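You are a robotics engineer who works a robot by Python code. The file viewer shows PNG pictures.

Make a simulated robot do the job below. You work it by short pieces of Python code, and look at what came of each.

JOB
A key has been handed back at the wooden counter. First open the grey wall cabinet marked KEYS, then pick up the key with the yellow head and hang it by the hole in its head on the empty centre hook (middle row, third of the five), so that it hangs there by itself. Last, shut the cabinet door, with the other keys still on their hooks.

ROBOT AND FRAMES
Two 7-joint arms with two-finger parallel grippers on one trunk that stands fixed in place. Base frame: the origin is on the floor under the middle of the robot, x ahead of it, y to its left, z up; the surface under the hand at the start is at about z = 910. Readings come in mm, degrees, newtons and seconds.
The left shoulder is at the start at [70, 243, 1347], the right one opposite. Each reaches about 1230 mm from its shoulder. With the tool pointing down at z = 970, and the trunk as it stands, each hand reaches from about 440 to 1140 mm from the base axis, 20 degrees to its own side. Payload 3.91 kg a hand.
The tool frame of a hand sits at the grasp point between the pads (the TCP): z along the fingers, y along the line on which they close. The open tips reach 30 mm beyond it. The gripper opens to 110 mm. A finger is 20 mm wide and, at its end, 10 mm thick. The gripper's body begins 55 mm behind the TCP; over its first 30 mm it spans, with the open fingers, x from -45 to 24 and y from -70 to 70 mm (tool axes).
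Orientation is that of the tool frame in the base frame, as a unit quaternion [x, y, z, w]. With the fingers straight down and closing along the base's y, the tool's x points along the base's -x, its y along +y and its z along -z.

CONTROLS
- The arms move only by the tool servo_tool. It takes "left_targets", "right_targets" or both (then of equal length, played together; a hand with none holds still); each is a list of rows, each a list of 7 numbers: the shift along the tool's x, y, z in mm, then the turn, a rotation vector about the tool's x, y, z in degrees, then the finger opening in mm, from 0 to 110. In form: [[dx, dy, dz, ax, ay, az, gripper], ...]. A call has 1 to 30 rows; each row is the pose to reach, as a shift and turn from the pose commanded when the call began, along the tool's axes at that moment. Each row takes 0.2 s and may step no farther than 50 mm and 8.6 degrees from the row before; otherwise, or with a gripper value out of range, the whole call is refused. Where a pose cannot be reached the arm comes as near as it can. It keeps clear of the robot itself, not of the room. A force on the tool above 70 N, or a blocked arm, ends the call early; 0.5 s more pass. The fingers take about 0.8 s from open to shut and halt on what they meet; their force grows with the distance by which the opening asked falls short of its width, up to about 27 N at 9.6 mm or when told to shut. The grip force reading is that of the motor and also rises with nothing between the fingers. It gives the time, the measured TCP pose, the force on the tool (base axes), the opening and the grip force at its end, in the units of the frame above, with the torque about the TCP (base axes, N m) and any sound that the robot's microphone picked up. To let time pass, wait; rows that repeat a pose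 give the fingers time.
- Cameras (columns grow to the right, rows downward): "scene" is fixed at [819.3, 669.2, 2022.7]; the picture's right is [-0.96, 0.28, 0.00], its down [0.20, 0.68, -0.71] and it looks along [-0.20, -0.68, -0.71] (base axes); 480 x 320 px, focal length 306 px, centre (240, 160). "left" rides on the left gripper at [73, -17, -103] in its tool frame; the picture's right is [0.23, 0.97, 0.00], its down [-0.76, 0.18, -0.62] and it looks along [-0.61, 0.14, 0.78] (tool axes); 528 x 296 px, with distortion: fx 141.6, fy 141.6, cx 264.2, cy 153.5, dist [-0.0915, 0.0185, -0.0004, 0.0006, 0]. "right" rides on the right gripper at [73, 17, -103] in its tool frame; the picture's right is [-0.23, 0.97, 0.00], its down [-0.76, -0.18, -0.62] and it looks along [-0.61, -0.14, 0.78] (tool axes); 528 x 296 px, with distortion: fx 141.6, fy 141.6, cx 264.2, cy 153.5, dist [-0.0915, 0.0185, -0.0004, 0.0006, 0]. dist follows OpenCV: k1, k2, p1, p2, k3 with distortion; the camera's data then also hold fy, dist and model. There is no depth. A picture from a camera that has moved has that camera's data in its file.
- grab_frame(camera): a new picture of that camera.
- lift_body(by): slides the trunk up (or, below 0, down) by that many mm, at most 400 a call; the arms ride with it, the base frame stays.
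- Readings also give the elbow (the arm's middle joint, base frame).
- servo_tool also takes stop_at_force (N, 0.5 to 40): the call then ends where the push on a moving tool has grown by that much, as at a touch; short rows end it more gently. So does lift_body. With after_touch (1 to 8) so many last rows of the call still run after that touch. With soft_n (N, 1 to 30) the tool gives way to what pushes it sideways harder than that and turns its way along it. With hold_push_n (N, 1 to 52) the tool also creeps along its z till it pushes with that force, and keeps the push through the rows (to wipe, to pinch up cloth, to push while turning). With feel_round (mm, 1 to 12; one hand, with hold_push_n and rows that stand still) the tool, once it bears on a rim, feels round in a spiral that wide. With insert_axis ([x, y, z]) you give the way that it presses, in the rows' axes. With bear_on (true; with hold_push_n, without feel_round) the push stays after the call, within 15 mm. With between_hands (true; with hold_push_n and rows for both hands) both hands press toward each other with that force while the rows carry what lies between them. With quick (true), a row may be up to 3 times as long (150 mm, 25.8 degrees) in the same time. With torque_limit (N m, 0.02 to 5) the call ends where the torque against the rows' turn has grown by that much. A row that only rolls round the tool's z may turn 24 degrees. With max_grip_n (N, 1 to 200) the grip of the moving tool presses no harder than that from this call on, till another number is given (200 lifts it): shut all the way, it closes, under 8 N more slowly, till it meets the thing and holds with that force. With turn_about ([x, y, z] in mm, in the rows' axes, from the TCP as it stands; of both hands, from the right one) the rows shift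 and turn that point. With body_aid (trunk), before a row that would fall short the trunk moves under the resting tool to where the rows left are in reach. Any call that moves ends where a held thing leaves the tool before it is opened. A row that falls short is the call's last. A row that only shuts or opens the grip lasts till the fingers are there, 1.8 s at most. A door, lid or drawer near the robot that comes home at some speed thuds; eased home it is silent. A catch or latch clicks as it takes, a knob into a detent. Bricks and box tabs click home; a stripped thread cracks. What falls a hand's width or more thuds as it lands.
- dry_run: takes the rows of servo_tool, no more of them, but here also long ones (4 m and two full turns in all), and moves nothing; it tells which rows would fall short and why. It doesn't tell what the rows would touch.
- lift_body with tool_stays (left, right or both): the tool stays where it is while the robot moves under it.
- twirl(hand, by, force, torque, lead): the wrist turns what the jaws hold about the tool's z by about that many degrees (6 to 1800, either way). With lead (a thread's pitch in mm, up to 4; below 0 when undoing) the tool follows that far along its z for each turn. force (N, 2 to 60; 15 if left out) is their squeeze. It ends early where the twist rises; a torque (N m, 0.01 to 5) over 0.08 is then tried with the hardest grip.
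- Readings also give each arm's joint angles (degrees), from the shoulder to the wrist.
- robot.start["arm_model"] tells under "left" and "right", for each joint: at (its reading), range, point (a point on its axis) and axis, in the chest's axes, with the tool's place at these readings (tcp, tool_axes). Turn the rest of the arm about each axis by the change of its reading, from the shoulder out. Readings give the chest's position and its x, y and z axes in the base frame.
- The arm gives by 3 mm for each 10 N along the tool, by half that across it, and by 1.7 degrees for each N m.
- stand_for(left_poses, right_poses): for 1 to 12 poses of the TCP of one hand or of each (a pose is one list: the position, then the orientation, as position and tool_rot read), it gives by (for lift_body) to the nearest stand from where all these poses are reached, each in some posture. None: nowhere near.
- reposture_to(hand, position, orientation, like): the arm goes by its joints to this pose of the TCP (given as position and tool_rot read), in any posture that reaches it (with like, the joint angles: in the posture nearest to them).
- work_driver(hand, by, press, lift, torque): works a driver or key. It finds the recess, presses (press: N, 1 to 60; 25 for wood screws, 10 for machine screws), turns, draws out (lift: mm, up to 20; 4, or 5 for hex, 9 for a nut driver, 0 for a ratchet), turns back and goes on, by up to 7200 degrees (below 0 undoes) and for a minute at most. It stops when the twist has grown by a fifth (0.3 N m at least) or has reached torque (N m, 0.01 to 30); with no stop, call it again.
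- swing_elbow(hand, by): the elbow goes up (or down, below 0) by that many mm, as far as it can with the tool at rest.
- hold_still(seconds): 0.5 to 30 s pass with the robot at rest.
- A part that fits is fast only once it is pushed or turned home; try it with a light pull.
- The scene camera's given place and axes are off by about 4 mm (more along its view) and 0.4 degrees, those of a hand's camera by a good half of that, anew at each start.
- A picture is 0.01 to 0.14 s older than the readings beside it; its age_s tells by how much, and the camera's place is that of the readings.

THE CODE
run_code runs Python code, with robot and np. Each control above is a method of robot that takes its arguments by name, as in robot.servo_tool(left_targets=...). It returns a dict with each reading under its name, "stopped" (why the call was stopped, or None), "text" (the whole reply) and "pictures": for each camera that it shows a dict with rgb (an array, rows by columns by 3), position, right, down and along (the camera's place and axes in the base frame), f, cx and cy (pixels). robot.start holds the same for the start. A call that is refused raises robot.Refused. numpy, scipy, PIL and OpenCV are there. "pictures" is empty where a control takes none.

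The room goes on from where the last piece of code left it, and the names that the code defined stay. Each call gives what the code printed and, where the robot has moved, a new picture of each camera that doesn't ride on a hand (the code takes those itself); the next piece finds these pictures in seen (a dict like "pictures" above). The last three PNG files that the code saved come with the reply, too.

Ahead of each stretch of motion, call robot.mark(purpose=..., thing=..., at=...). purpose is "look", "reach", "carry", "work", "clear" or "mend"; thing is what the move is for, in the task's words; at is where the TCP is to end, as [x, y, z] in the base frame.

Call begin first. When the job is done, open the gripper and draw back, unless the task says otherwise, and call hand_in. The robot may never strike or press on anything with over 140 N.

Request:
begin()

```text
The code runs in /workdir/runs/start0.
clock: 0.0
left_position: [456.7, 296.0, 1579.7]
left_tool_rot: [-0.001, 1.0, 0.0, 0.0]
left_force: [0.1, 1.1, -0.8]
left_moment: [0.0, 0.01, -0.03]
left_gripper_width: 109.7
left_grasp_force: 0.0
left_joint angles: [2.6, 131.2, 34.6, 121.9, -36.6, 92.4, -134.2]
left_elbow: [84.3, 635.9, 1722.2]
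right_position: [405.8, -182.1, 1640.8]
right_tool_rot: [-0.001, 1.0, 0.0, 0.001]
right_force: [-1.5, -0.3, -0.3]
right_moment: [0.0, -0.03, -0.03]
right_gripper_width: 109.9
right_grasp_force: 0.1
right_joint angles: [127.9, 48.1, -67.9, 119.6, -38.5, 115.0, -90.9]
right_elbow: [367.2, -623.1, 1598.2]
trunk travel left (down, up): [-792.0, 148.0]
chest position: [7.2, -0.0, 1345.9]
chest axes: [[1.0, 0.0, -0.0056], [0.0, 1.0, -0.0004], [0.0056, 0.0004, 1.0]]
at 0 s; pictures: scene
```

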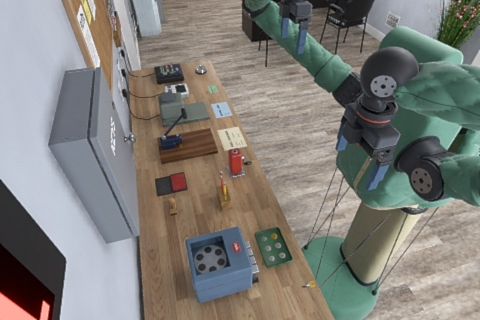

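```python
from PIL import Image
import cv2, json
print(robot.start.keys())
print(robot.start["arm_model"])
def save(p,name,s=2):
    im=Image.fromarray(p['rgb']); im=im.resize((im.width*s,im.height*s),Image.LANCZOS); im.save(name)
P0={}
for c in ['scene','left','right']:
    r=robot.grab_frame(camera=c)
    p=r['pictures'][c]; P0[c]=p
    print({k:v for k,v in p.items() if k!='rgb'})
    save(p,c+'.png',3)
print(r['text'])
```

```text
dict_keys(['stopped', 'text', 'clock', 'left_position', 'left_tool_rot', 'left_force', 'left_moment', 'left_gripper_width', 'left_grasp_force', 'left_joint angles', 'left_elbow', 'right_position', 'right_tool_rot', 'right_force', 'right_moment', 'right_gripper_width', 'right_grasp_force', 'right_joint angles', 'right_elbow', 'trunk travel left (down, up)', 'chest position', 'chest axes', 'pictures', 'arm_model'])
{'left': {'at': [2.61, 131.19, 34.64, 121.92, -36.65, 92.4, -134.2], 'range': [[-66.0, 170.0], [-23.0, 147.0], [-147.0, 147.0], [2.0, 144.0], [-164.0, 164.0], [-115.0, 115.0], [-172.0, 172.0]], 'point': [[62.5, 155.3, 1.1], [62.5, 241.9, 1.2], [57.0, 364.0, 107.9], [74.0, 634.8, 374.4], [199.9, 536.9, 412.4], [436.4, 294.0, 429.4], [437.1, 294.0, 374.4]], 'axis': [[0.0, -1.0, -0.0004], [0.9987, 0.0, 0.0511], [0.0336, -0.7523, -0.658], [0.5992, 0.5421, -0.5891], [-0.6967, 0.7156, -0.0502], [0.7162, 0.6978, 0.0088], [-0.0121, -0.0001, 0.9999]], 'slides': [False, False, False, False, False, False, False], 'tcp': [438.7, 294.0, 239.4], 'tool_axes': [[-0.9999, -0.001, -0.0121], [-0.001, 1.0, 0.0001], [0.0121, 0.0001, -0.9999]]}, 'right': {'at': [127.9, 48.08, -67.92, 119.59, -38.45, 115.04, -90.92], 'range': [[-66.0, 170.0], [-23.0, 147.0], [-147.0, 147.0], [2.0, 144.0], [-164.0, 164.0], [-115.0, 115.0], [-172.0, 172.0]], 'point': [[62.5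, -156.5, 1.0], [62.5, -243.1, 1.0], [147.6, -363.8, 68.0], [357.8, -622.6, 251.1], [382.0, -490.7, 345.4], [385.3, -183.2, 489.3], [385.9, -183.2, 434.3]], 'axis': [[0.0, -1.0, -0.0004], [0.6186, 0.0003, -0.7857], [0.5249, -0.7443, 0.413], [-0.793, -0.2513, 0.555], [0.0097, 0.9056, 0.424], [-0.9998, 0.0156, -0.0105], [0.0105, 0.0007, -0.9999]], 'slides': [False, False, False, False, False, False, False], 'tcp': [387.3, -183.1, 299.4], 'tool_axes': [[-0.9999, -0.0005, -0.0105], [-0.0005, 1.0, 0.0006], [0.0105, 0.0007, -0.9999]]}}
{'position': array([ 819.3,  669.2, 2022.7]), 'right': array([-0.9599,  0.2802,  0.    ]), 'down': array([ 0.1976,  0.6769, -0.7091]), 'along': array([-0.1987, -0.6807, -0.7051]), 'f': 306.3, 'cx': 240.0, 'cy': 160.0, 'age_s': 0.088}
{'position': array([ 382.8,  277.6, 1682. ]), 'right': array([-0.2279,  0.9737, -0.0017]), 'down': array([0.7603, 0.179 , 0.6244]), 'along': array([ 0.6082,  0.141 , -0.7811]), 'f': 141.6, 'cx': 264.2, 'cy': 153.5, 'fy': 141.6, 'dist': array([-0.0915,  0.0185, -0.0004,  0.0006,  0.    ]), 'model': 'radial', 'age_s': 0.028}
{'position': array([ 332.4, -163.8, 1744.3]), 'right': array([ 2.250e-01,  9.744e-01, -8.000e-04]), 'down': array([ 0.7634, -0.1758,  0.6215]), 'along': array([ 0.6054, -0.1405, -0.7833]), 'f': 141.6, 'cx': 264.2, 'cy': 153.5, 'fy': 141.6, 'dist': array([-0.0915,  0.0185, -0.0004,  0.0006,  0.    ]), 'model': 'radial', 'age_s': 0.029}
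taken
at 0 s; pictures: scene.png, left.png, right.png
```

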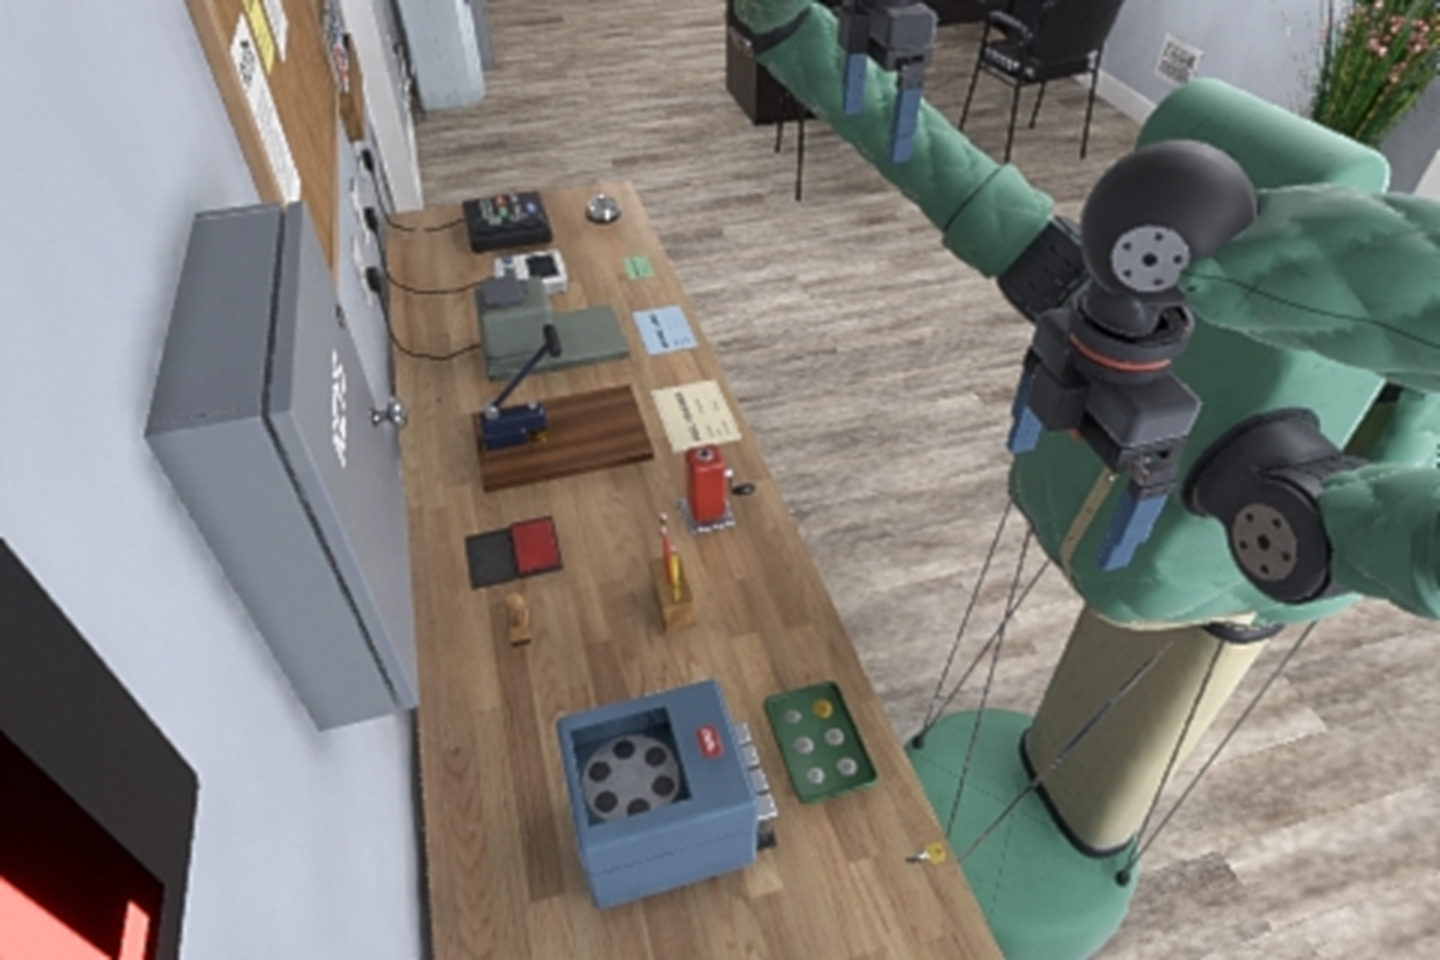

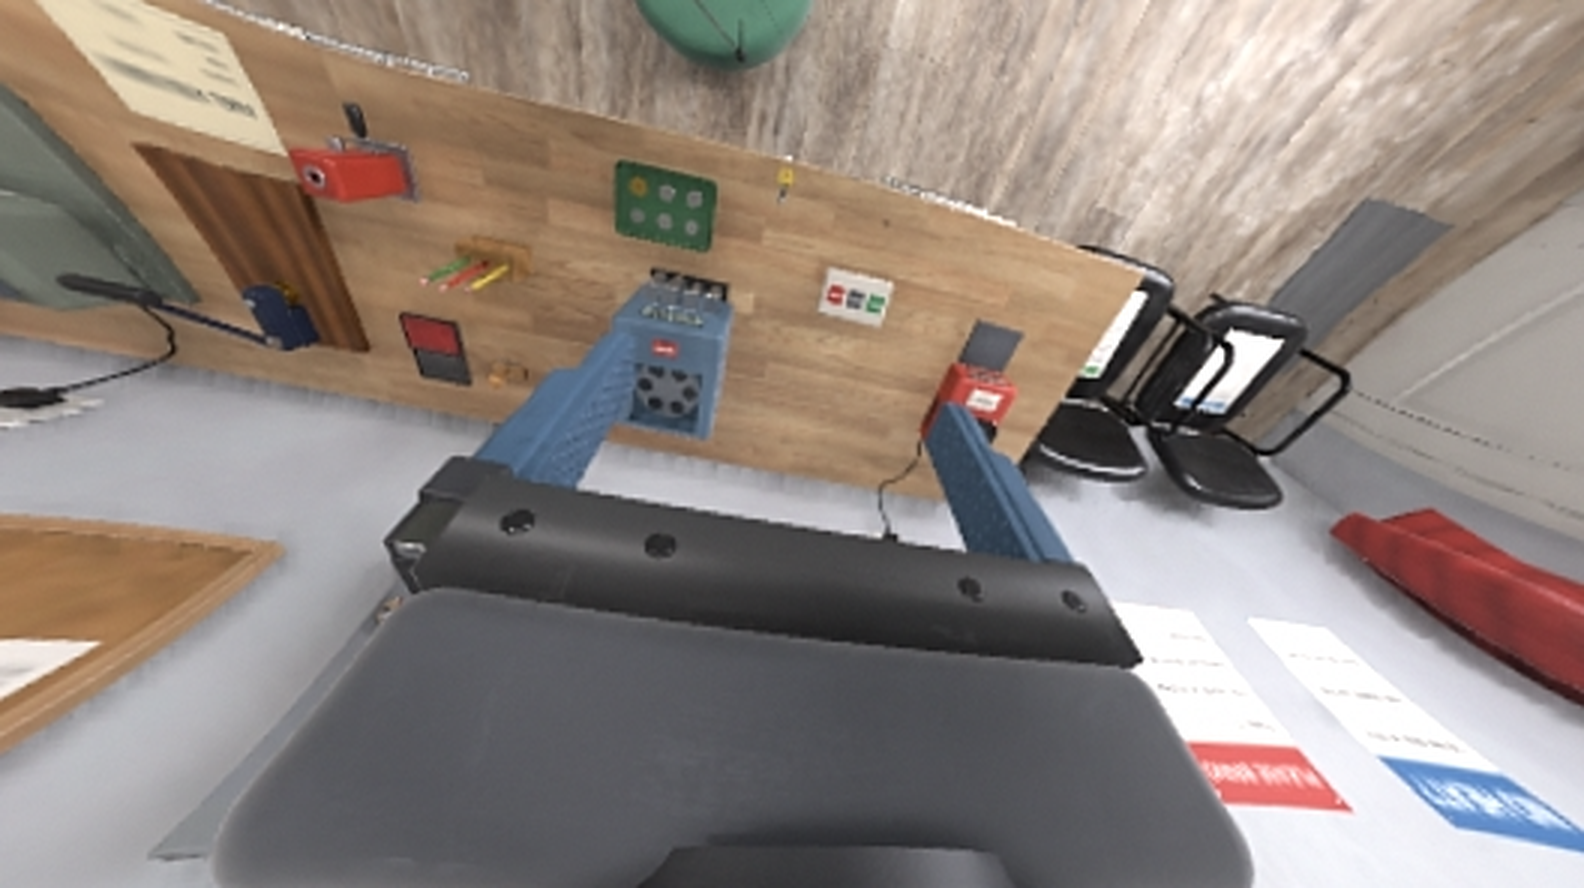

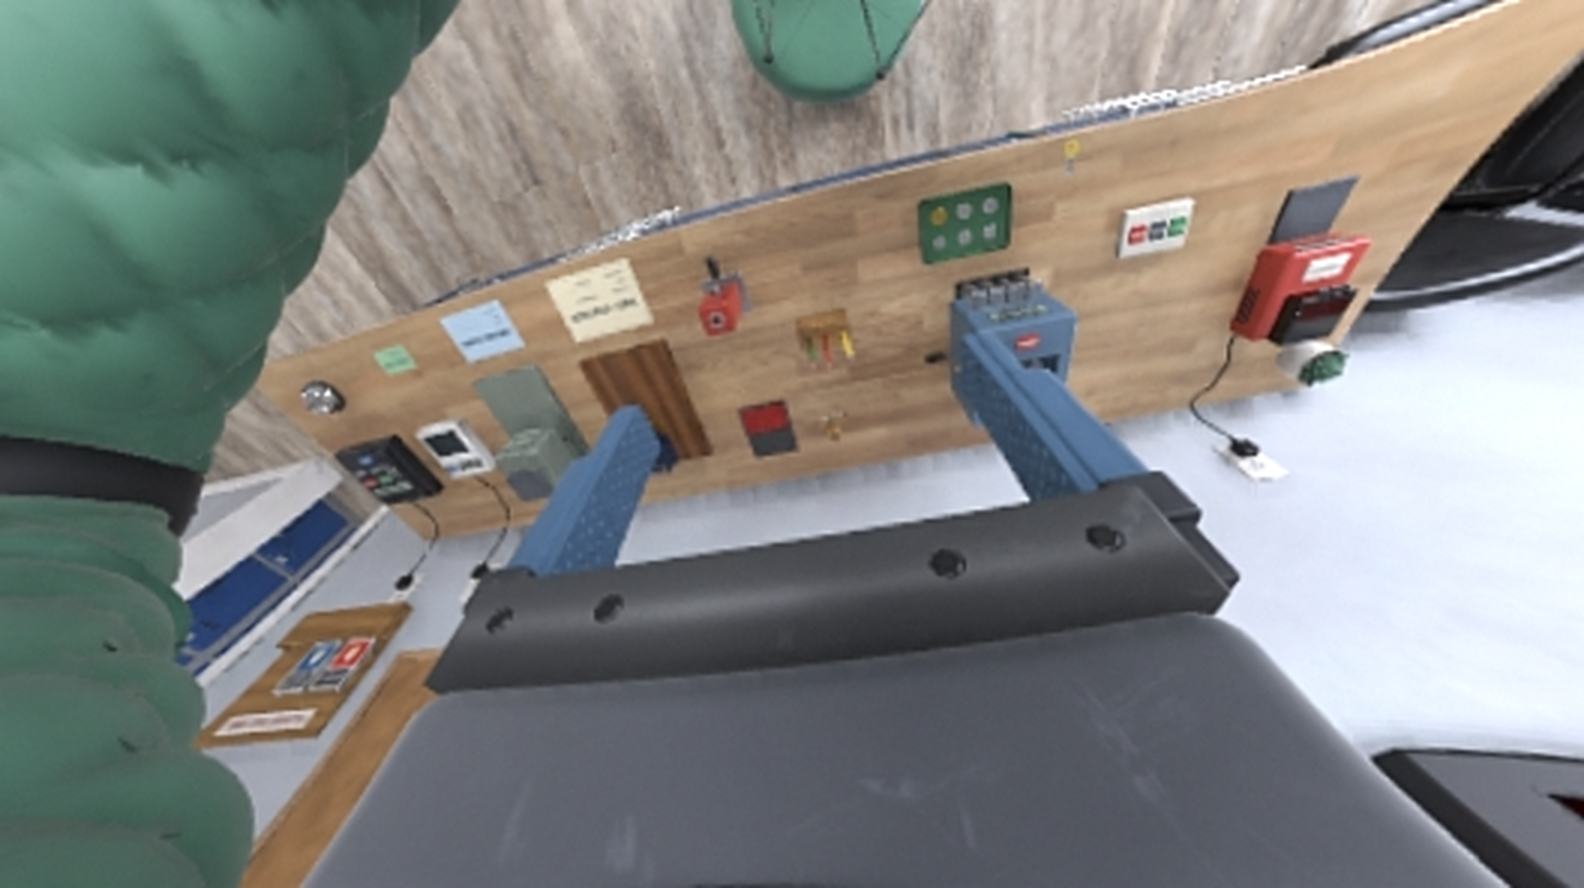

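```python
from scipy.spatial.transform import Rotation as Rot, Slerp
from PIL import ImageDraw
def Kmat(p): return np.array([[p['f'],0,p['cx']],[0,p.get('fy',p['f']),p['cy']],[0,0,1.]])
def Rc(p): return np.array([p['right'],p['down'],p['along']]).T
def ray(p,u,v):
    if 'dist' in p:
        xy=cv2.undistortPointsIter(np.array([[[u,v]]],float),Kmat(p),np.array(p['dist']),None,None,(3,100,1e-9))[0,0]
    else: xy=np.array([(u-p['cx'])/p['f'],(v-p['cy'])/p['f']])
    d=Rc(p)@np.array([xy[0],xy[1],1]); return np.array(p['position'],float),d/np.linalg.norm(d)
def proj(p,X):
    X=np.atleast_2d(np.array(X,float)); c=(X-p['position'])@Rc(p)
    uv,_=cv2.projectPoints(c,np.zeros(3),np.zeros(3),Kmat(p),np.array(p.get('dist',np.zeros(5)),float))
    return uv[:,0].squeeze()
def plane(p,u,v,ax,val):
    o,d=ray(p,u,v); return o+d*(val-o[ax])/d[ax]
def tri(*obs):
    A=np.zeros((3,3));b=np.zeros(3);rs=[ray(*o) for o in obs]
    for o,d in rs:
        M=np.eye(3)-np.outer(d,d);A+=M;b+=M@o
    X=np.linalg.solve(A,b)
    return X,[round(float(np.linalg.norm(np.cross(X-o,d))),1) for o,d in rs]
def crop(p,box,name,s=None,pts=None,step=10):
    x0,y0,x1,y1=box
    if s is None: s=int(min(1400/(x1-x0),1100/(y1-y0)))
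    im=Image.fromarray(p['rgb']).crop(box).resize(((x1-x0)*s,(y1-y0)*s),Image.BICUBIC)
    d=ImageDraw.Draw(im)
    for x in range((x0//step+1)*step,x1,step):
        d.line([((x-x0+.5)*s,0),((x-x0+.5)*s,8)],fill='red'); d.text(((x-x0+.5)*s-8,10),str(x),fill='red')
        for y in range((y0//step+1)*step,y1,step):
            a,b=(x-x0+.5)*s,(y-y0+.5)*s; d.ellipse([a-1,b-1,a+1,b+1],fill='cyan')
    for y in range((y0//step+1)*step,y1,step):
        d.line([(0,(y-y0+.5)*s),(8,(y-y0+.5)*s)],fill='red'); d.text((10,(y-y0+.5)*s-5),str(y),fill='red')
    if pts is not None:
        for u,v in np.atleast_2d(pts):
            a,b=(u-x0+.5)*s,(v-y0+.5)*s; d.ellipse([a-3,b-3,a+3,b+3],outline='magenta')
    im.save(name)
np.set_printoptions(precision=1,suppress=True)
crop(P0['scene'],(40,55,160,255),'a.png')
crop(P0['scene'],(285,265,335,305),'b.png')
crop(P0['left'],(240,40,290,80),'c.png')
```

```text
at 0 s; pictures: a.png, b.png, c.png
```

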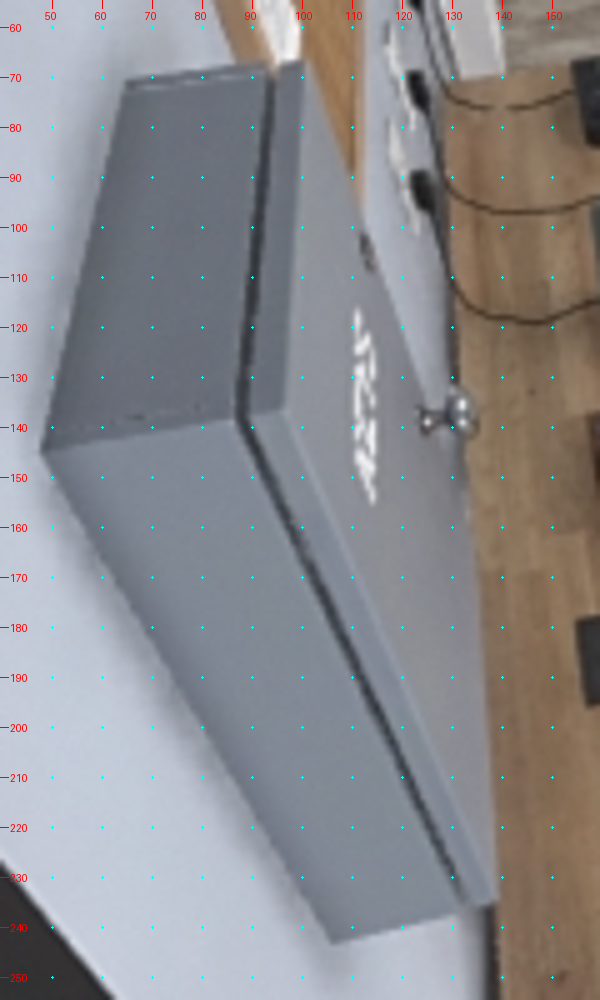

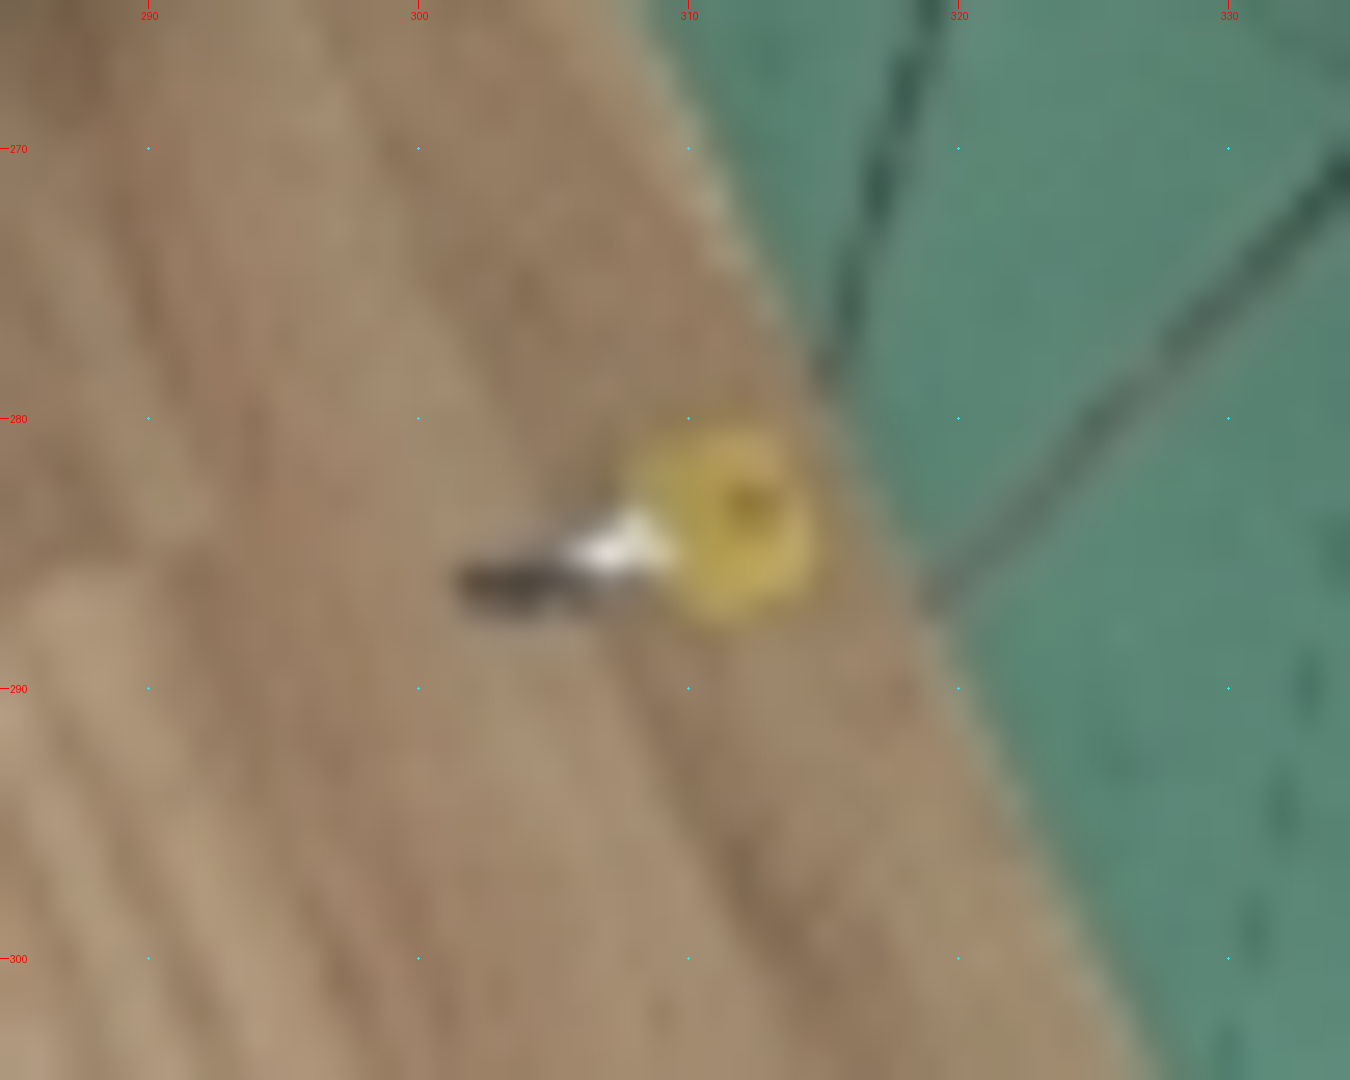

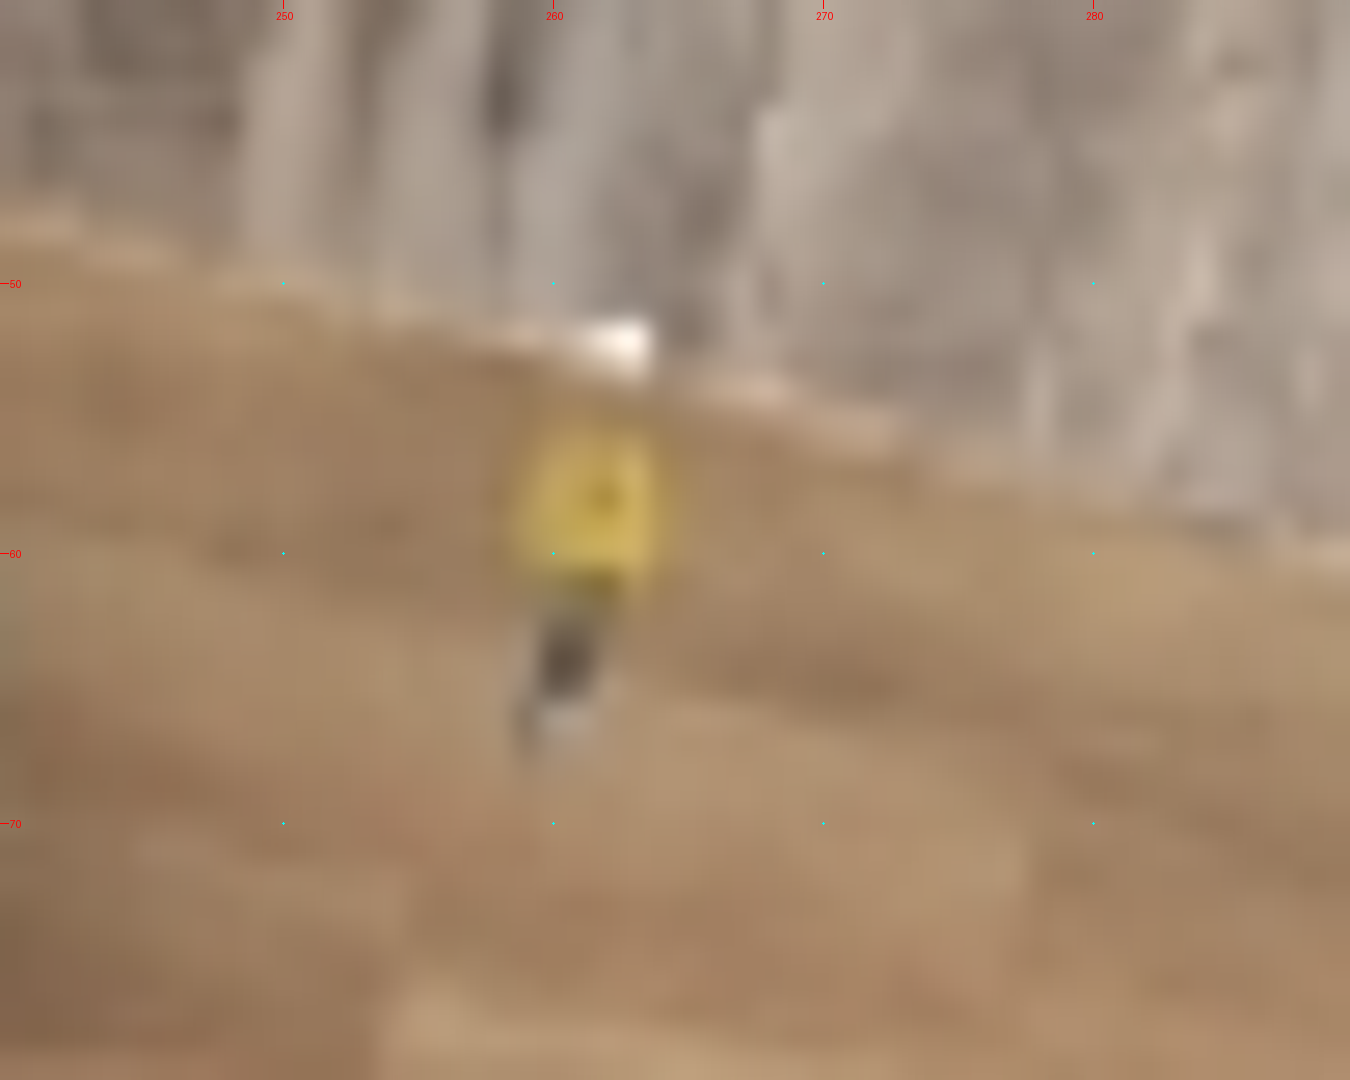

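```python
S=P0['scene'];L=P0['left'];Rr=P0['right']
print('head',tri((S,311.3,283.9),(L,261.4,58.2),(Rr,357,49.3)))
print('coin',tri((S,273.7,235.7),(L,212.3,62.3),(Rr,312.5,71.7)))
for n,uv in dict(hole=(312.3,283.2),tip=(301.3,286.3),top=(314.6,283),edge=(316,281.7),e2=(308,265),e3=(328,305)).items(): print(n,plane(S,*uv,2,910))
for n,uv in dict(hole=(261.9,57.9),tip=(259.8,67.5),edge=(263,53.5)).items(): print(n,plane(L,*uv,2,910))
print('back edge',[plane(S,*uv,2,910) for uv in [(139.5,240),(143.5,315),(130.5,110),(128,72)]])
print([plane(L,*uv,2,910) for uv in [(270,160),(140,136),(310,166)]])
for xw in [1000,1010,1020,1030,1040]:
    print(xw,[plane(S,*uv,0,xw) for uv in [(64.5,70.5),(47.7,144.7),(106,243.5)]])
crop(L,(30,170,170,296),'a.png')
crop(S,(105,115,150,160),'b.png')
```

```text
head (array([434.1, 282. , 911.8]), [4.5, 7.5, 4.0])
coin (array([496.7,  57. , 914.5]), [4.2, 6.2, 2.9])
hole [430.8 284.6 910. ]
tip [474.2 283.8 910. ]
top [422.3 286.3 910. ]
edge [415.2 283.3 910. ]
e2 [415.5 215.7 910. ]
e3 [412.  370.1 910. ]
hole [431.8 276.6 910. ]
tip [473.8 275.7 910. ]
edge [413.2 277.5 910. ]
back edge [array([1029.1,  -75.5,  910. ]), array([1032.3,  223.2,  910. ]), array([ 1031.1, -1013.7,   910. ]), array([ 1031.3, -1500.4,   910. ])]
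[array([1033. ,  471.6,  910. ]), array([1029.7, -439.1,  910. ]), array([1022.5,  782.7,  910. ])]
1000 [array([1000. ,   29.6, 1716.2]), array([1000. ,  260.9, 1715.6]), array([1000. ,  262.8, 1432.6])]
1010 [array([1010. ,   -5.8, 1699.2]), array([1010. ,  238.3, 1698.6]), array([1010. ,  240.3, 1399.9])]
1020 [array([1020. ,  -41.2, 1682.3]), array([1020. ,  215.7, 1681.6]), array([1020. ,  217.8, 1367.3])]
1030 [array([1030. ,  -76.6, 1665.3]), array([1030. ,  193.1, 1664.6]), array([1030. ,  195.3, 1334.6])]
1040 [array([1040. , -112. , 1648.4]), array([1040. ,  170.5, 1647.6]), array([1040. ,  172.8, 1302. ])]
at 0 s; pictures: a.png, b.png
```

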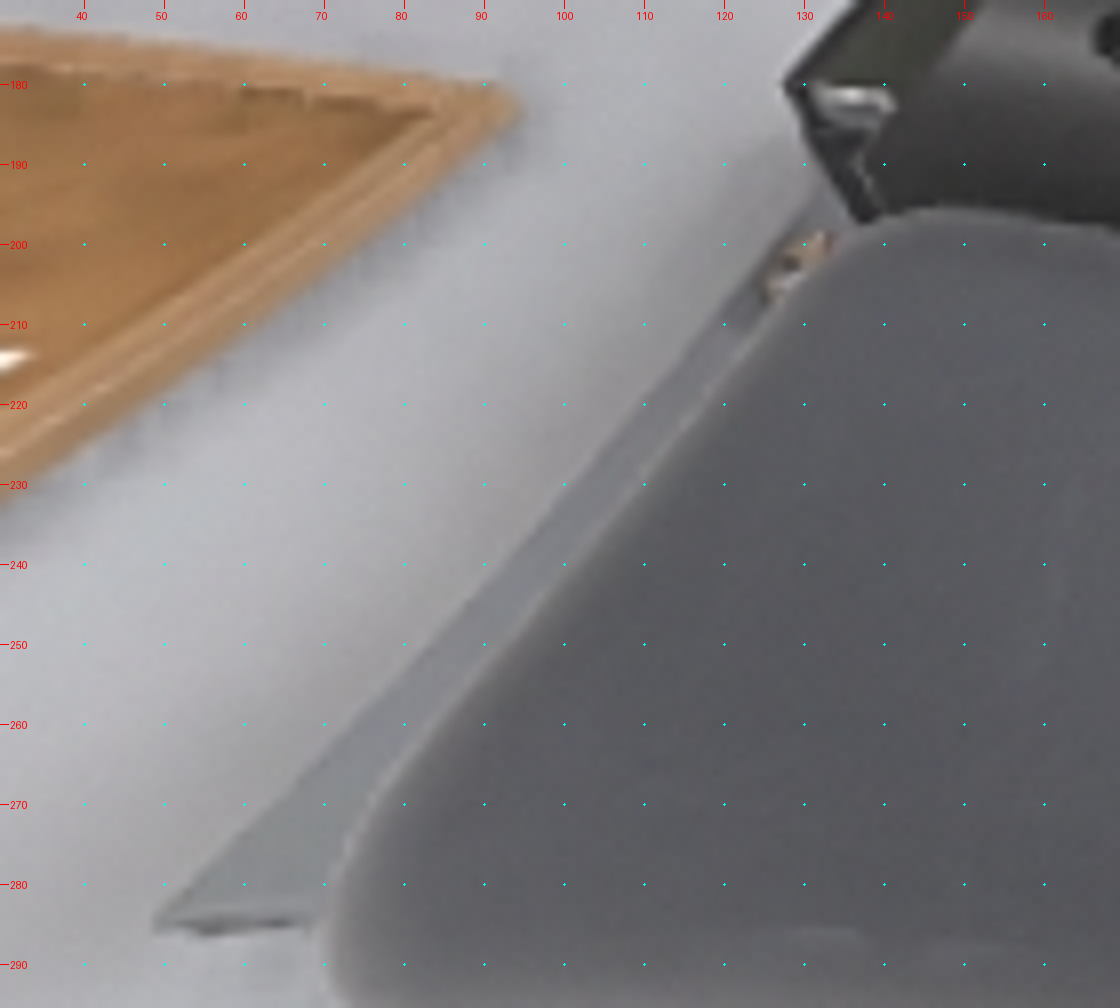

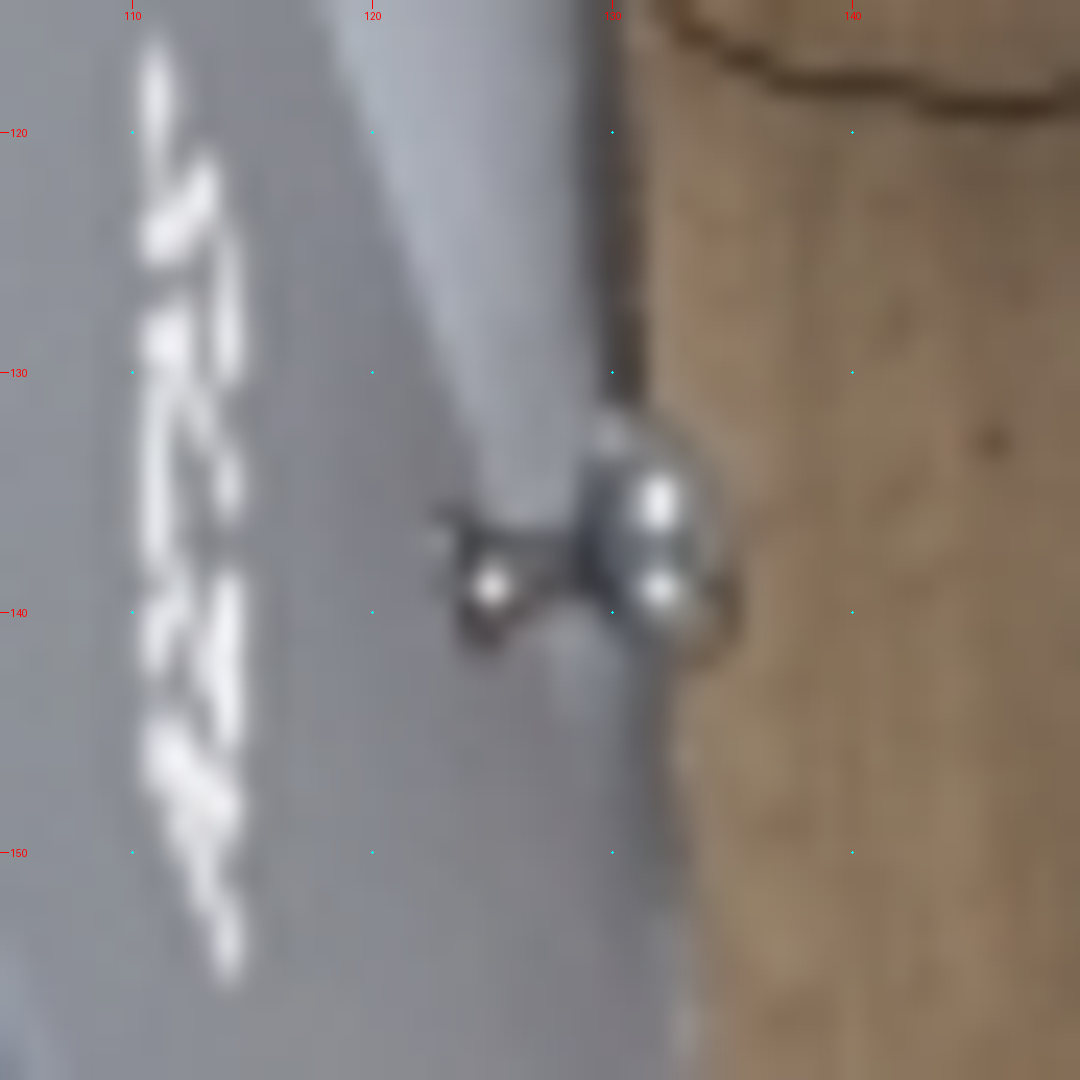

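```python
print('TR corner',tri((S,100.3,66.3),(L,48.5,284.5)))
print('lock',tri((S,113,105),(L,129.5,203)))
for xd in [940,945,950,955,960]:
    print(xd,[plane(S,*uv,0,xd) for uv in [(100.3,66.3),(96.5,136.5),(139,235),(124.3,138.6)]])
for z in [1645,1655]:
    print(z,[plane(S,*uv,2,z) for uv in [(100.3,66.3),(96.5,136.5),(89,137.8),(86.5,138),(47.7,144.7)]])
```

```text
TR corner (array([ 962.5, -149.6, 1631.6]), [2.3, 2.3])
lock (array([ 970.8, -162.7, 1443.5]), [47.3, 47.3])
940 [array([ 940. ,  -16.9, 1692.9]), array([ 940. ,  227.1, 1689.7]), array([ 940. ,  228.1, 1384.6]), array([ 940. ,   -1.4, 1495.5])]
945 [array([ 945. ,  -45.4, 1679.2]), array([ 945. ,  208.8, 1675.9]), array([ 945. ,  209.9, 1358.1]), array([ 945. ,  -29.2, 1473.6])]
950 [array([ 950. ,  -73.8, 1665.6]), array([ 950. ,  190.4, 1662.1]), array([ 950. ,  191.6, 1331.7]), array([ 950. ,  -57. , 1451.8])]
955 [array([ 955. , -102.2, 1651.9]), array([ 955. ,  172.1, 1648.3]), array([ 955. ,  173.3, 1305.2]), array([ 955. ,  -84.7, 1430. ])]
960 [array([ 960. , -130.6, 1638.2]), array([ 960. ,  153.8, 1634.5]), array([ 960. ,  155. , 1278.8]), array([ 960. , -112.5, 1408.1])]
1645 [array([ 957.5, -116.5, 1645. ]), array([ 956.2,  167.7, 1645. ]), array([ 969.6,  167.7, 1645. ]), array([ 974.1,  167. , 1645. ]), array([1041.6,  167. , 1645. ])]
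1655 [array([ 953.9,  -95.7, 1655. ]), array([ 952.6,  181. , 1655. ]), array([ 965.7,  181. , 1655. ]), array([ 970. ,  180.3, 1655. ]), array([1035.7,  180.3, 1655. ])]
at 0 s; pictures: none, as the robot has not moved
```

```python
last=dict(robot.start)
def pose(h,r=None):
    r=r or last
    return np.array(r[h+'_position'],float),Rot.from_quat(r[h+'_tool_rot'])
def frame(z,x):
    z=np.array(z,float);z/=np.linalg.norm(z);x=np.array(x,float);x=x-z*(x@z);x/=np.linalg.norm(x)
    return Rot.from_matrix(np.array([x,np.cross(z,x),z]).T)
def torows(h,poses,base=None):
    p0,R0=base or pose(h)
    return [[*map(float,R0.inv().apply(np.array(p)-p0)),*map(float,(R0.inv()*R).as_rotvec(degrees=True)),float(g)] for p,R,g in poses]
def prof(n,a=0.25):
    t=(np.arange(n)+.5)/n; v=np.minimum(1,np.minimum(t,1-t)/a); v=np.sin(v*np.pi/2)
    s=np.cumsum(v); return s/s[-1]
def line(h,p1,R1,g1,ctrl=None,vs=40,va=7.5,g0=None,n=None,start=None):
    p0,R0=start or pose(h); p1=np.array(p1,float)
    if g0 is None: g0=g1
    sl=Slerp([0,1],Rot.concatenate([R0,R1]))
    def pos(s):
        pts=[p0]+[np.array(c,float) for c in (ctrl or [])]+[p1]
        while len(pts)>1: pts=[a*(1-s)+b*s for a,b in zip(pts[:-1],pts[1:])]
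        return pts[0]
    for m in ([n] if n else range(2,90)):
        ss=np.r_[0,prof(m)].clip(0,1); ps=np.array([pos(s) for s in ss])
        if np.linalg.norm(np.diff(ps,axis=0),axis=1).max()<=vs and np.diff(ss).max()*np.degrees((R0.inv()*R1).magnitude())<=va: break
    return [(pos(s),sl(s),g0+(g1-g0)*s) for s in ss[1:]]
def show(r,hs=('left','right')):
    print('t',r.get('clock'),'stopped',r['stopped'],'chest',r.get('chest position'))
    for h in hs:
        print(h,{k[len(h)+1:]:v for k,v in r.items() if k.startswith(h+'_')})
    for k in r:
        if 'sound' in k or 'heard' in k: print(k,r[k])
def go(left=None,right=None,**kw):
    global last
    a={}
    if left is not None: a['left_targets']=torows('left',left)
    if right is not None: a['right_targets']=torows('right',right)
    r=robot.servo_tool(**a,**kw); last=r; return r
def snap(c): return robot.grab_frame(camera=c)['pictures'][c]
AM=robot.start['arm_model']
def fk(h,q,r=None):
    r=r or last; m=AM[h]; R=np.eye(3); t=np.zeros(3); pts=[];axs=[]
    for i in range(7):
        P=np.array(m['point'][i]);a=np.array(m['axis'][i]);a=a/np.linalg.norm(a)
        pts.append(R@P+t);axs.append(R@a)
        Ri=Rot.from_rotvec(a*np.radians(q[i]-m['at'][i])).as_matrix()
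        t=t+R@(P-Ri@P);R=R@Ri
    C=np.array(r['chest axes']).T;c=np.array(r['chest position'])
    return C@(R@np.array(m['tcp'])+t)+c,Rot.from_matrix(C@R@np.array(m['tool_axes']).T),np.array(pts)@C.T+c,np.array(axs)@C.T
def ik(h,q,p,R,it=30):
    q=np.array(q,float);rg=np.array(AM[h]['range'])
    for _ in range(it):
        t,Rt,pts,axs=fk(h,q)
        e=np.r_[(p-t)/300,(R*Rt.inv()).as_rotvec()]
        if np.linalg.norm(e)<1e-4:break
        J=np.vstack([np.cross(axs,t-pts).T/300,axs.T])
        q=np.clip(q+np.degrees(J.T@np.linalg.solve(J@J.T+1e-4*np.eye(6),e)),rg[:,0],rg[:,1])
    return q,np.linalg.norm(e),pts[3]
print(fk('left',last['left_joint angles'])[0],fk('right',last['right_joint angles'])[0])
RK=frame([1,0,0],[0,-1,0])
path=line('left',[815,-100,1415],RK,60,g0=110)
print(len(path))
H=np.array([965,160,0.]);K0=np.array([922,-105,1412.])
arc=[(K0,RK,60)]
for th in range(15,106,15):
    Rz=Rot.from_euler('z',-th,degrees=True); arc.append((H+Rz.apply(K0-H),Rz*RK,60))
q=last['left_joint angles']
for p,R,g in path+arc:
    q,e,el=ik('left',q,p,R);print(p,q,round(e,3),el)
print(robot.dry_run(left_targets=torows('left',path[1::2]+arc))['text'])
```

```text
[ 447.4  294.2 1582.6] [ 396.2 -183.  1643.3]
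20
[ 460.1  292.2 1578.1] [   1.4  131.6   34.5  121.3  -37.1   90.9 -134. ] 0.0 [  91.4  632.1 1722.2]
[ 470.   281.3 1573.6] [   0.7  132.1   34.6  121.5  -37.3   87.3 -131.8] 0.0 [  95.6  629.2 1725. ]
[ 485.5  264.2 1566.5] [  -0.3  132.8   34.8  122.   -37.8   81.7 -128.4] 0.0 [ 102.2  624.3 1729.4]
[ 505.   242.6 1557.5] [  -1.5  133.9   34.9  122.7  -38.8   74.3 -123.9] 0.0 [ 110.6  617.  1735.8]
[ 526.6  218.8 1547.6] [  -2.8  135.4   34.8  123.6  -40.5   65.8 -118.5] 0.0 [ 119.9  606.7 1744.4]
[ 548.4  194.6 1537.5] [  -4.   137.4   34.4  124.6  -42.8   56.9 -112.5] 0.0 [ 129.3  592.4 1755.8]
[ 570.3  170.5 1527.5] [  -5.   140.2   33.4  125.6  -45.8   47.5 -105.6] 0.0 [ 138.   572.  1771.1]
[ 592.1  146.3 1517.4] [ -5.6 144.3  31.6 126.5 -49.6  37.5 -97.6] 0.0 [ 145.   541.5 1792. ]
[ 614.   122.2 1507.4] [ -7.8 147.   32.  127.3 -59.8  29.8 -83.1] 0.003 [ 163.5  520.  1802.4]
[ 635.9   98.  1497.3] [-12.7 147.   36.  127.8 -80.2  28.1 -59.8] 0.002 [ 201.5  518.1 1794. ]
[ 657.7   73.8 1487.3] [ -18.7  147.    40.9  127.9 -100.9   31.   -36.9] 0.001 [ 245.8  516.1 1779.8]
[ 679.6   49.7 1477.3] [ -25.7  147.    46.6  127.5 -116.7   37.8  -19.9] 0.002 [ 296.   513.8 1757.3]
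[ 701.4   25.5 1467.2] [ -34.2  147.    53.5  126.6 -127.8   47.1   -9.4] 0.005 [ 352.   511.4 1722.8]
[ 723.3    1.4 1457.2] [ -44.2  147.    61.6  125.  -136.4   57.6   -3.8] 0.02 [ 410.8  509.1 1672.4]
[ 745.1  -22.8 1447.1] [ -55.6  147.    70.8  122.7 -144.6   68.3   -1.9] 0.065 [ 466.2  507.  1604.1]
[ 766.7  -46.6 1437.2] [ -66.   147.    79.3  119.9 -153.2   77.4   -1.6] 0.174 [ 505.   505.8 1532.9]
[ 786.2  -68.2 1428.2] [ -66.   147.    77.4  117.3 -158.6   81.6    5.4] 0.366 [ 505.4  506.1 1531.7]
[ 801.7  -85.3 1421.1] [ -66.   147.    76.   115.2 -162.1   85.3   10.5] 0.523 [ 505.6  506.2 1530.8]
[ 811.6  -96.2 1416.6] [ -66.   147.    75.1  113.8 -164.    87.9   13.7] 0.626 [ 505.8  506.3 1530.3]
[ 815. -100. 1415.] [ -66.   147.    74.6  113.3 -164.    88.7   15.1] 0.66 [ 505.9  506.4 1530. ]
[ 922. -105. 1412.] [ -66.   147.    71.6  101.1 -164.    78.4   15.9] 0.85 [ 506.4  506.9 1528.2]
[ 854.9  -84.8 1412. ] [ -66.   147.    70.6  110.2 -164.    65.5   17.5] 0.444 [ 506.5  507.1 1527.6]
[ 795.3  -48.  1412. ] [ -66.   144.9   73.6  118.7 -164.    50.8   14.9] 0.168 [ 497.   523.5 1525.4]
[ 747.2    3.  1412. ] [ -66.   132.7   82.3  124.9 -164.    31.6    6.5] 0.344 [ 431.5  614.3 1502.2]
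[ 714.    64.7 1412. ] [ -66.   122.    86.7  126.7 -164.     8.5   -5.1] 0.562 [ 361.1  680.8 1474. ]
[ 697.9  132.9 1412. ] [ -66.   117.8   69.   119.7 -156.7  -20.5  -14.5] 0.003 [ 333.9  703.9 1449.7]
[ 700.  203. 1412.] [ -59.7  117.    59.5  111.  -161.6  -46.8  -10.2] 0.0 [ 316.1  709.  1468.9]
[ 720.2  270.1 1412. ] [ -60.3  119.7   57.2   98.8 -164.   -71.8   -8.8] 0.0 [ 336.1  696.  1475.6]
left hand would fall short: row 8, 9, 10, 11, 12, 13, 14, 15, 16 (row 8: joint 1, 2 at its end (1 is at the shoulder); short by 31.0 mm and 7.0 degrees; another posture of the arm reaches the last pose; with body_aid the robot looks for a place from which the rows are in reach)
at 0 s; pictures: scene
```

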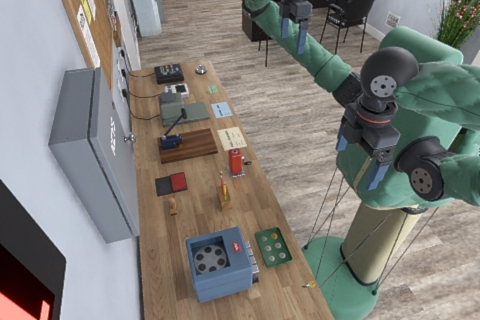

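```python
rng=np.random.default_rng(0)
def sols(h,p,R,N=80):
    rg=np.array(AM[h]['range']);out=[]
    for i in range(N):
        q,e,el=ik(h,rng.uniform(rg[:,0],rg[:,1]),np.array(p,float),R,60)
        if e<1e-3: out.append((q,el))
    return out
def margin(h,q):
    rg=np.array(AM[h]['range']);return np.minimum(q-rg[:,0],rg[:,1]-q).min()
q0=np.array(last['left_joint angles'])
for xn in ([0,-1,0],[0,0,-1],[0,1,0]):
    RK=frame([1,0,0],xn);print(xn)
    res=[]
    for q,el in sols('left',[815,-100,1415],RK,50):
        qq=q;m=margin('left',q);em=0
        for th in range(0,106,15):
            Rz=Rot.from_euler('z',-th,degrees=True)
            qq,e,el2=ik('left',qq,H+Rz.apply(K0-H),Rz*RK);m=min(m,margin('left',qq));em=max(em,e)
        res.append((np.linalg.norm(q-q0),q,el,m,em,qq))
    for x in sorted(res,key=lambda x:x[0])[:9]: print(round(x[0]),x[1],x[2],round(x[3]),round(x[4],3),x[5])
```

```text
[0, -1, 0]
256 [ 38.4 -23.  -22.8 110.4 145.1  67.1 -77.6] [402.3  17.3 982.3] 0 2.022 [ 117.8  -17.4  123.9  103.5  125.   115.  -172. ]
261 [ 48.9  -5.1 -36.4 110.4 153.1  78.6 -57.7] [ 493.5  172.2 1016. ] 0 2.022 [ 117.8  -17.4  123.9  103.5  125.   115.  -172. ]
278 [ 105.1   20.2  -98.7  110.4   12.   -88.2 -172. ] [ 573.4  394.  1476.7] 0 0.002 [  89.    63.5  -81.7   98.8   -2.    69.9 -172. ]
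293 [ 115.4   17.7 -109.9  110.4 -161.9   85.4   18.4] [ 550.1  373.1 1560.5] 0 0.186 [ 123.6   58.9 -128.4   98.8 -161.2  -72.6  -11.4]
293 [ 115.6   17.6 -110.1  110.4 -161.8   85.4   18.7] [ 549.5  372.4 1562.2] 0 0.186 [ 123.6   58.9 -128.4   98.8 -161.2  -72.6  -11.4]
294 [ 123.7   14.1 -119.   110.4   23.   -82.1 -152.7] [ 522.8  341.9 1626.7] 13 0.0 [  66.2   58.5  -50.3   98.8  -16.7   72.  -158.6]
312 [ 128.3   11.3 -124.1  110.4 -154.3   79.8   32.6] [ 503.5  317.8 1662.5] 0 0.212 [ 123.5   58.9 -128.3   98.8 -161.2  -72.6  -11.3]
319 [ 145.5   -5.5 -144.   110.4   35.2  -66.5 -124.2] [ 397.9  167.9 1771.5] 0 0.0 [ 134.4   52.3 -145.7   98.8 -151.1  -76.5  -20.5]
337 [ 41.7 -16.4 -27.4 110.4 -32.5 -71.4 109.4] [436.3  73.  984.9] 7 0.0 [ 45.7  22.8   2.1  98.8 125.1 -97.2  55.2]
[0, 0, -1]
249 [  45.2  -10.4  -31.9  110.4  150.2   75.3 -154. ] [466.7 124.7 996.7] 0 1.062 [ 67.2  58.9 -51.8  98.8 164.  -71.8 -69.3]
249 [  46.    -9.2  -32.9  110.4  150.8   76.  -152.6] [ 472.9  135.6 1000.4] 0 1.062 [ 67.2  58.9 -51.8  98.8 164.  -71.8 -69.3]
251 [  39.2  -21.3  -23.9  110.4  145.6   68.2 -165.8] [411.   31.4 982. ] 0 1.062 [ 67.2  58.9 -51.8  98.8 164.  -71.8 -69.3]
251 [  38.4  -23.   -22.8  110.4  145.1   67.1 -167.6] [402.3  17.3 982.4] 0 1.062 [ 67.2  58.9 -51.8  98.8 164.  -71.8 -69.3]
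253 [ 111.8   18.8 -106.   110.4 -164.    86.6  -75.2] [ 559.4  382.4 1531.6] 0 0.185 [ 123.6   58.9 -128.4   98.8 -161.2  -72.6 -101.4]
275 [ 38.4 -23.  -22.8 110.4 -34.9 -67.   12.4] [402.4  17.3 982.4] 0 0.0 [  46.7   13.9   10.1   98.8  118.5 -105.3  -29.7]
275 [ 38.4 -23.  -22.8 110.4 -34.9 -67.1  12.4] [402.4  17.3 982.4] 0 0.0 [  46.7   13.9   10.1   98.8  118.5 -105.3  -29.7]
275 [ 38.4 -23.  -22.8 110.4 -34.9 -67.1  12.4] [402.4  17.3 982.4] 0 0.0 [  46.7   13.9   10.1   98.8  118.5 -105.3  -29.7]
275 [ 38.4 -23.  -22.8 110.4 -34.9 -67.1  12.4] [402.4  17.3 982.4] 0 0.0 [  46.7   13.9   10.1   98.8  118.5 -105.3  -29.7]
[0, 1, 0]
239 [ 38.4 -23.  -22.8 110.4 -34.9 -67.  -77.6] [402.3  17.3 982.4] 0 0.0 [  46.7   13.9   10.1   98.8  118.5 -105.3 -119.7]
246 [ 47.5  -7.  -34.7 110.4 -28.  -77.4 -60. ] [ 484.   155.  1008.1] 16 0.0 [  46.8   35.6  -10.6   98.8  135.8  -86.6 -133.8]
248 [ 49.7  -4.  -37.4 110.4 -26.3 -79.2 -56.4] [ 498.9  181.8 1021.1] 19 0.0 [  47.9   39.7  -15.2   98.8  139.6  -83.5 -137.2]
248 [ 111.8   18.8 -106.   110.4 -164.    86.6 -165.2] [ 559.4  382.3 1531.5] 0 0.29 [ 106.4   62.8 -104.7   98.3 -164.   -71.2 -172. ]
248 [ 111.8   18.8 -106.   110.4 -164.    86.6 -165.2] [ 559.4  382.3 1531.5] 0 0.29 [ 106.4   62.8 -104.7   98.3 -164.   -71.2 -172. ]
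248 [ 111.8   18.8 -106.   110.4 -164.    86.6 -165.2] [ 559.4  382.3 1531.5] 0 0.29 [ 106.4   62.8 -104.7   98.3 -164.   -71.2 -172. ]
248 [ 111.8   18.8 -106.   110.4 -164.    86.6 -165.2] [ 559.4  382.3 1531.5] 0 0.29 [ 106.4   62.8 -104.7   98.3 -164.   -71.2 -172. ]
257 [ 59.2   6.3 -48.5 110.4 -18.8 -85.  -42.4] [ 546.6  273.2 1090.9] 11 0.0 [  55.5   51.6  -32.8   98.8  152.8  -75.7 -149. ]
257 [ 59.3   6.4 -48.7 110.4 -18.7 -85.1 -42.2] [ 547.1  274.4 1092.2] 11 0.0 [  55.6   51.6  -33.    98.8  152.9  -75.7 -149.1]
at 0 s; pictures: none, as the robot has not moved
```

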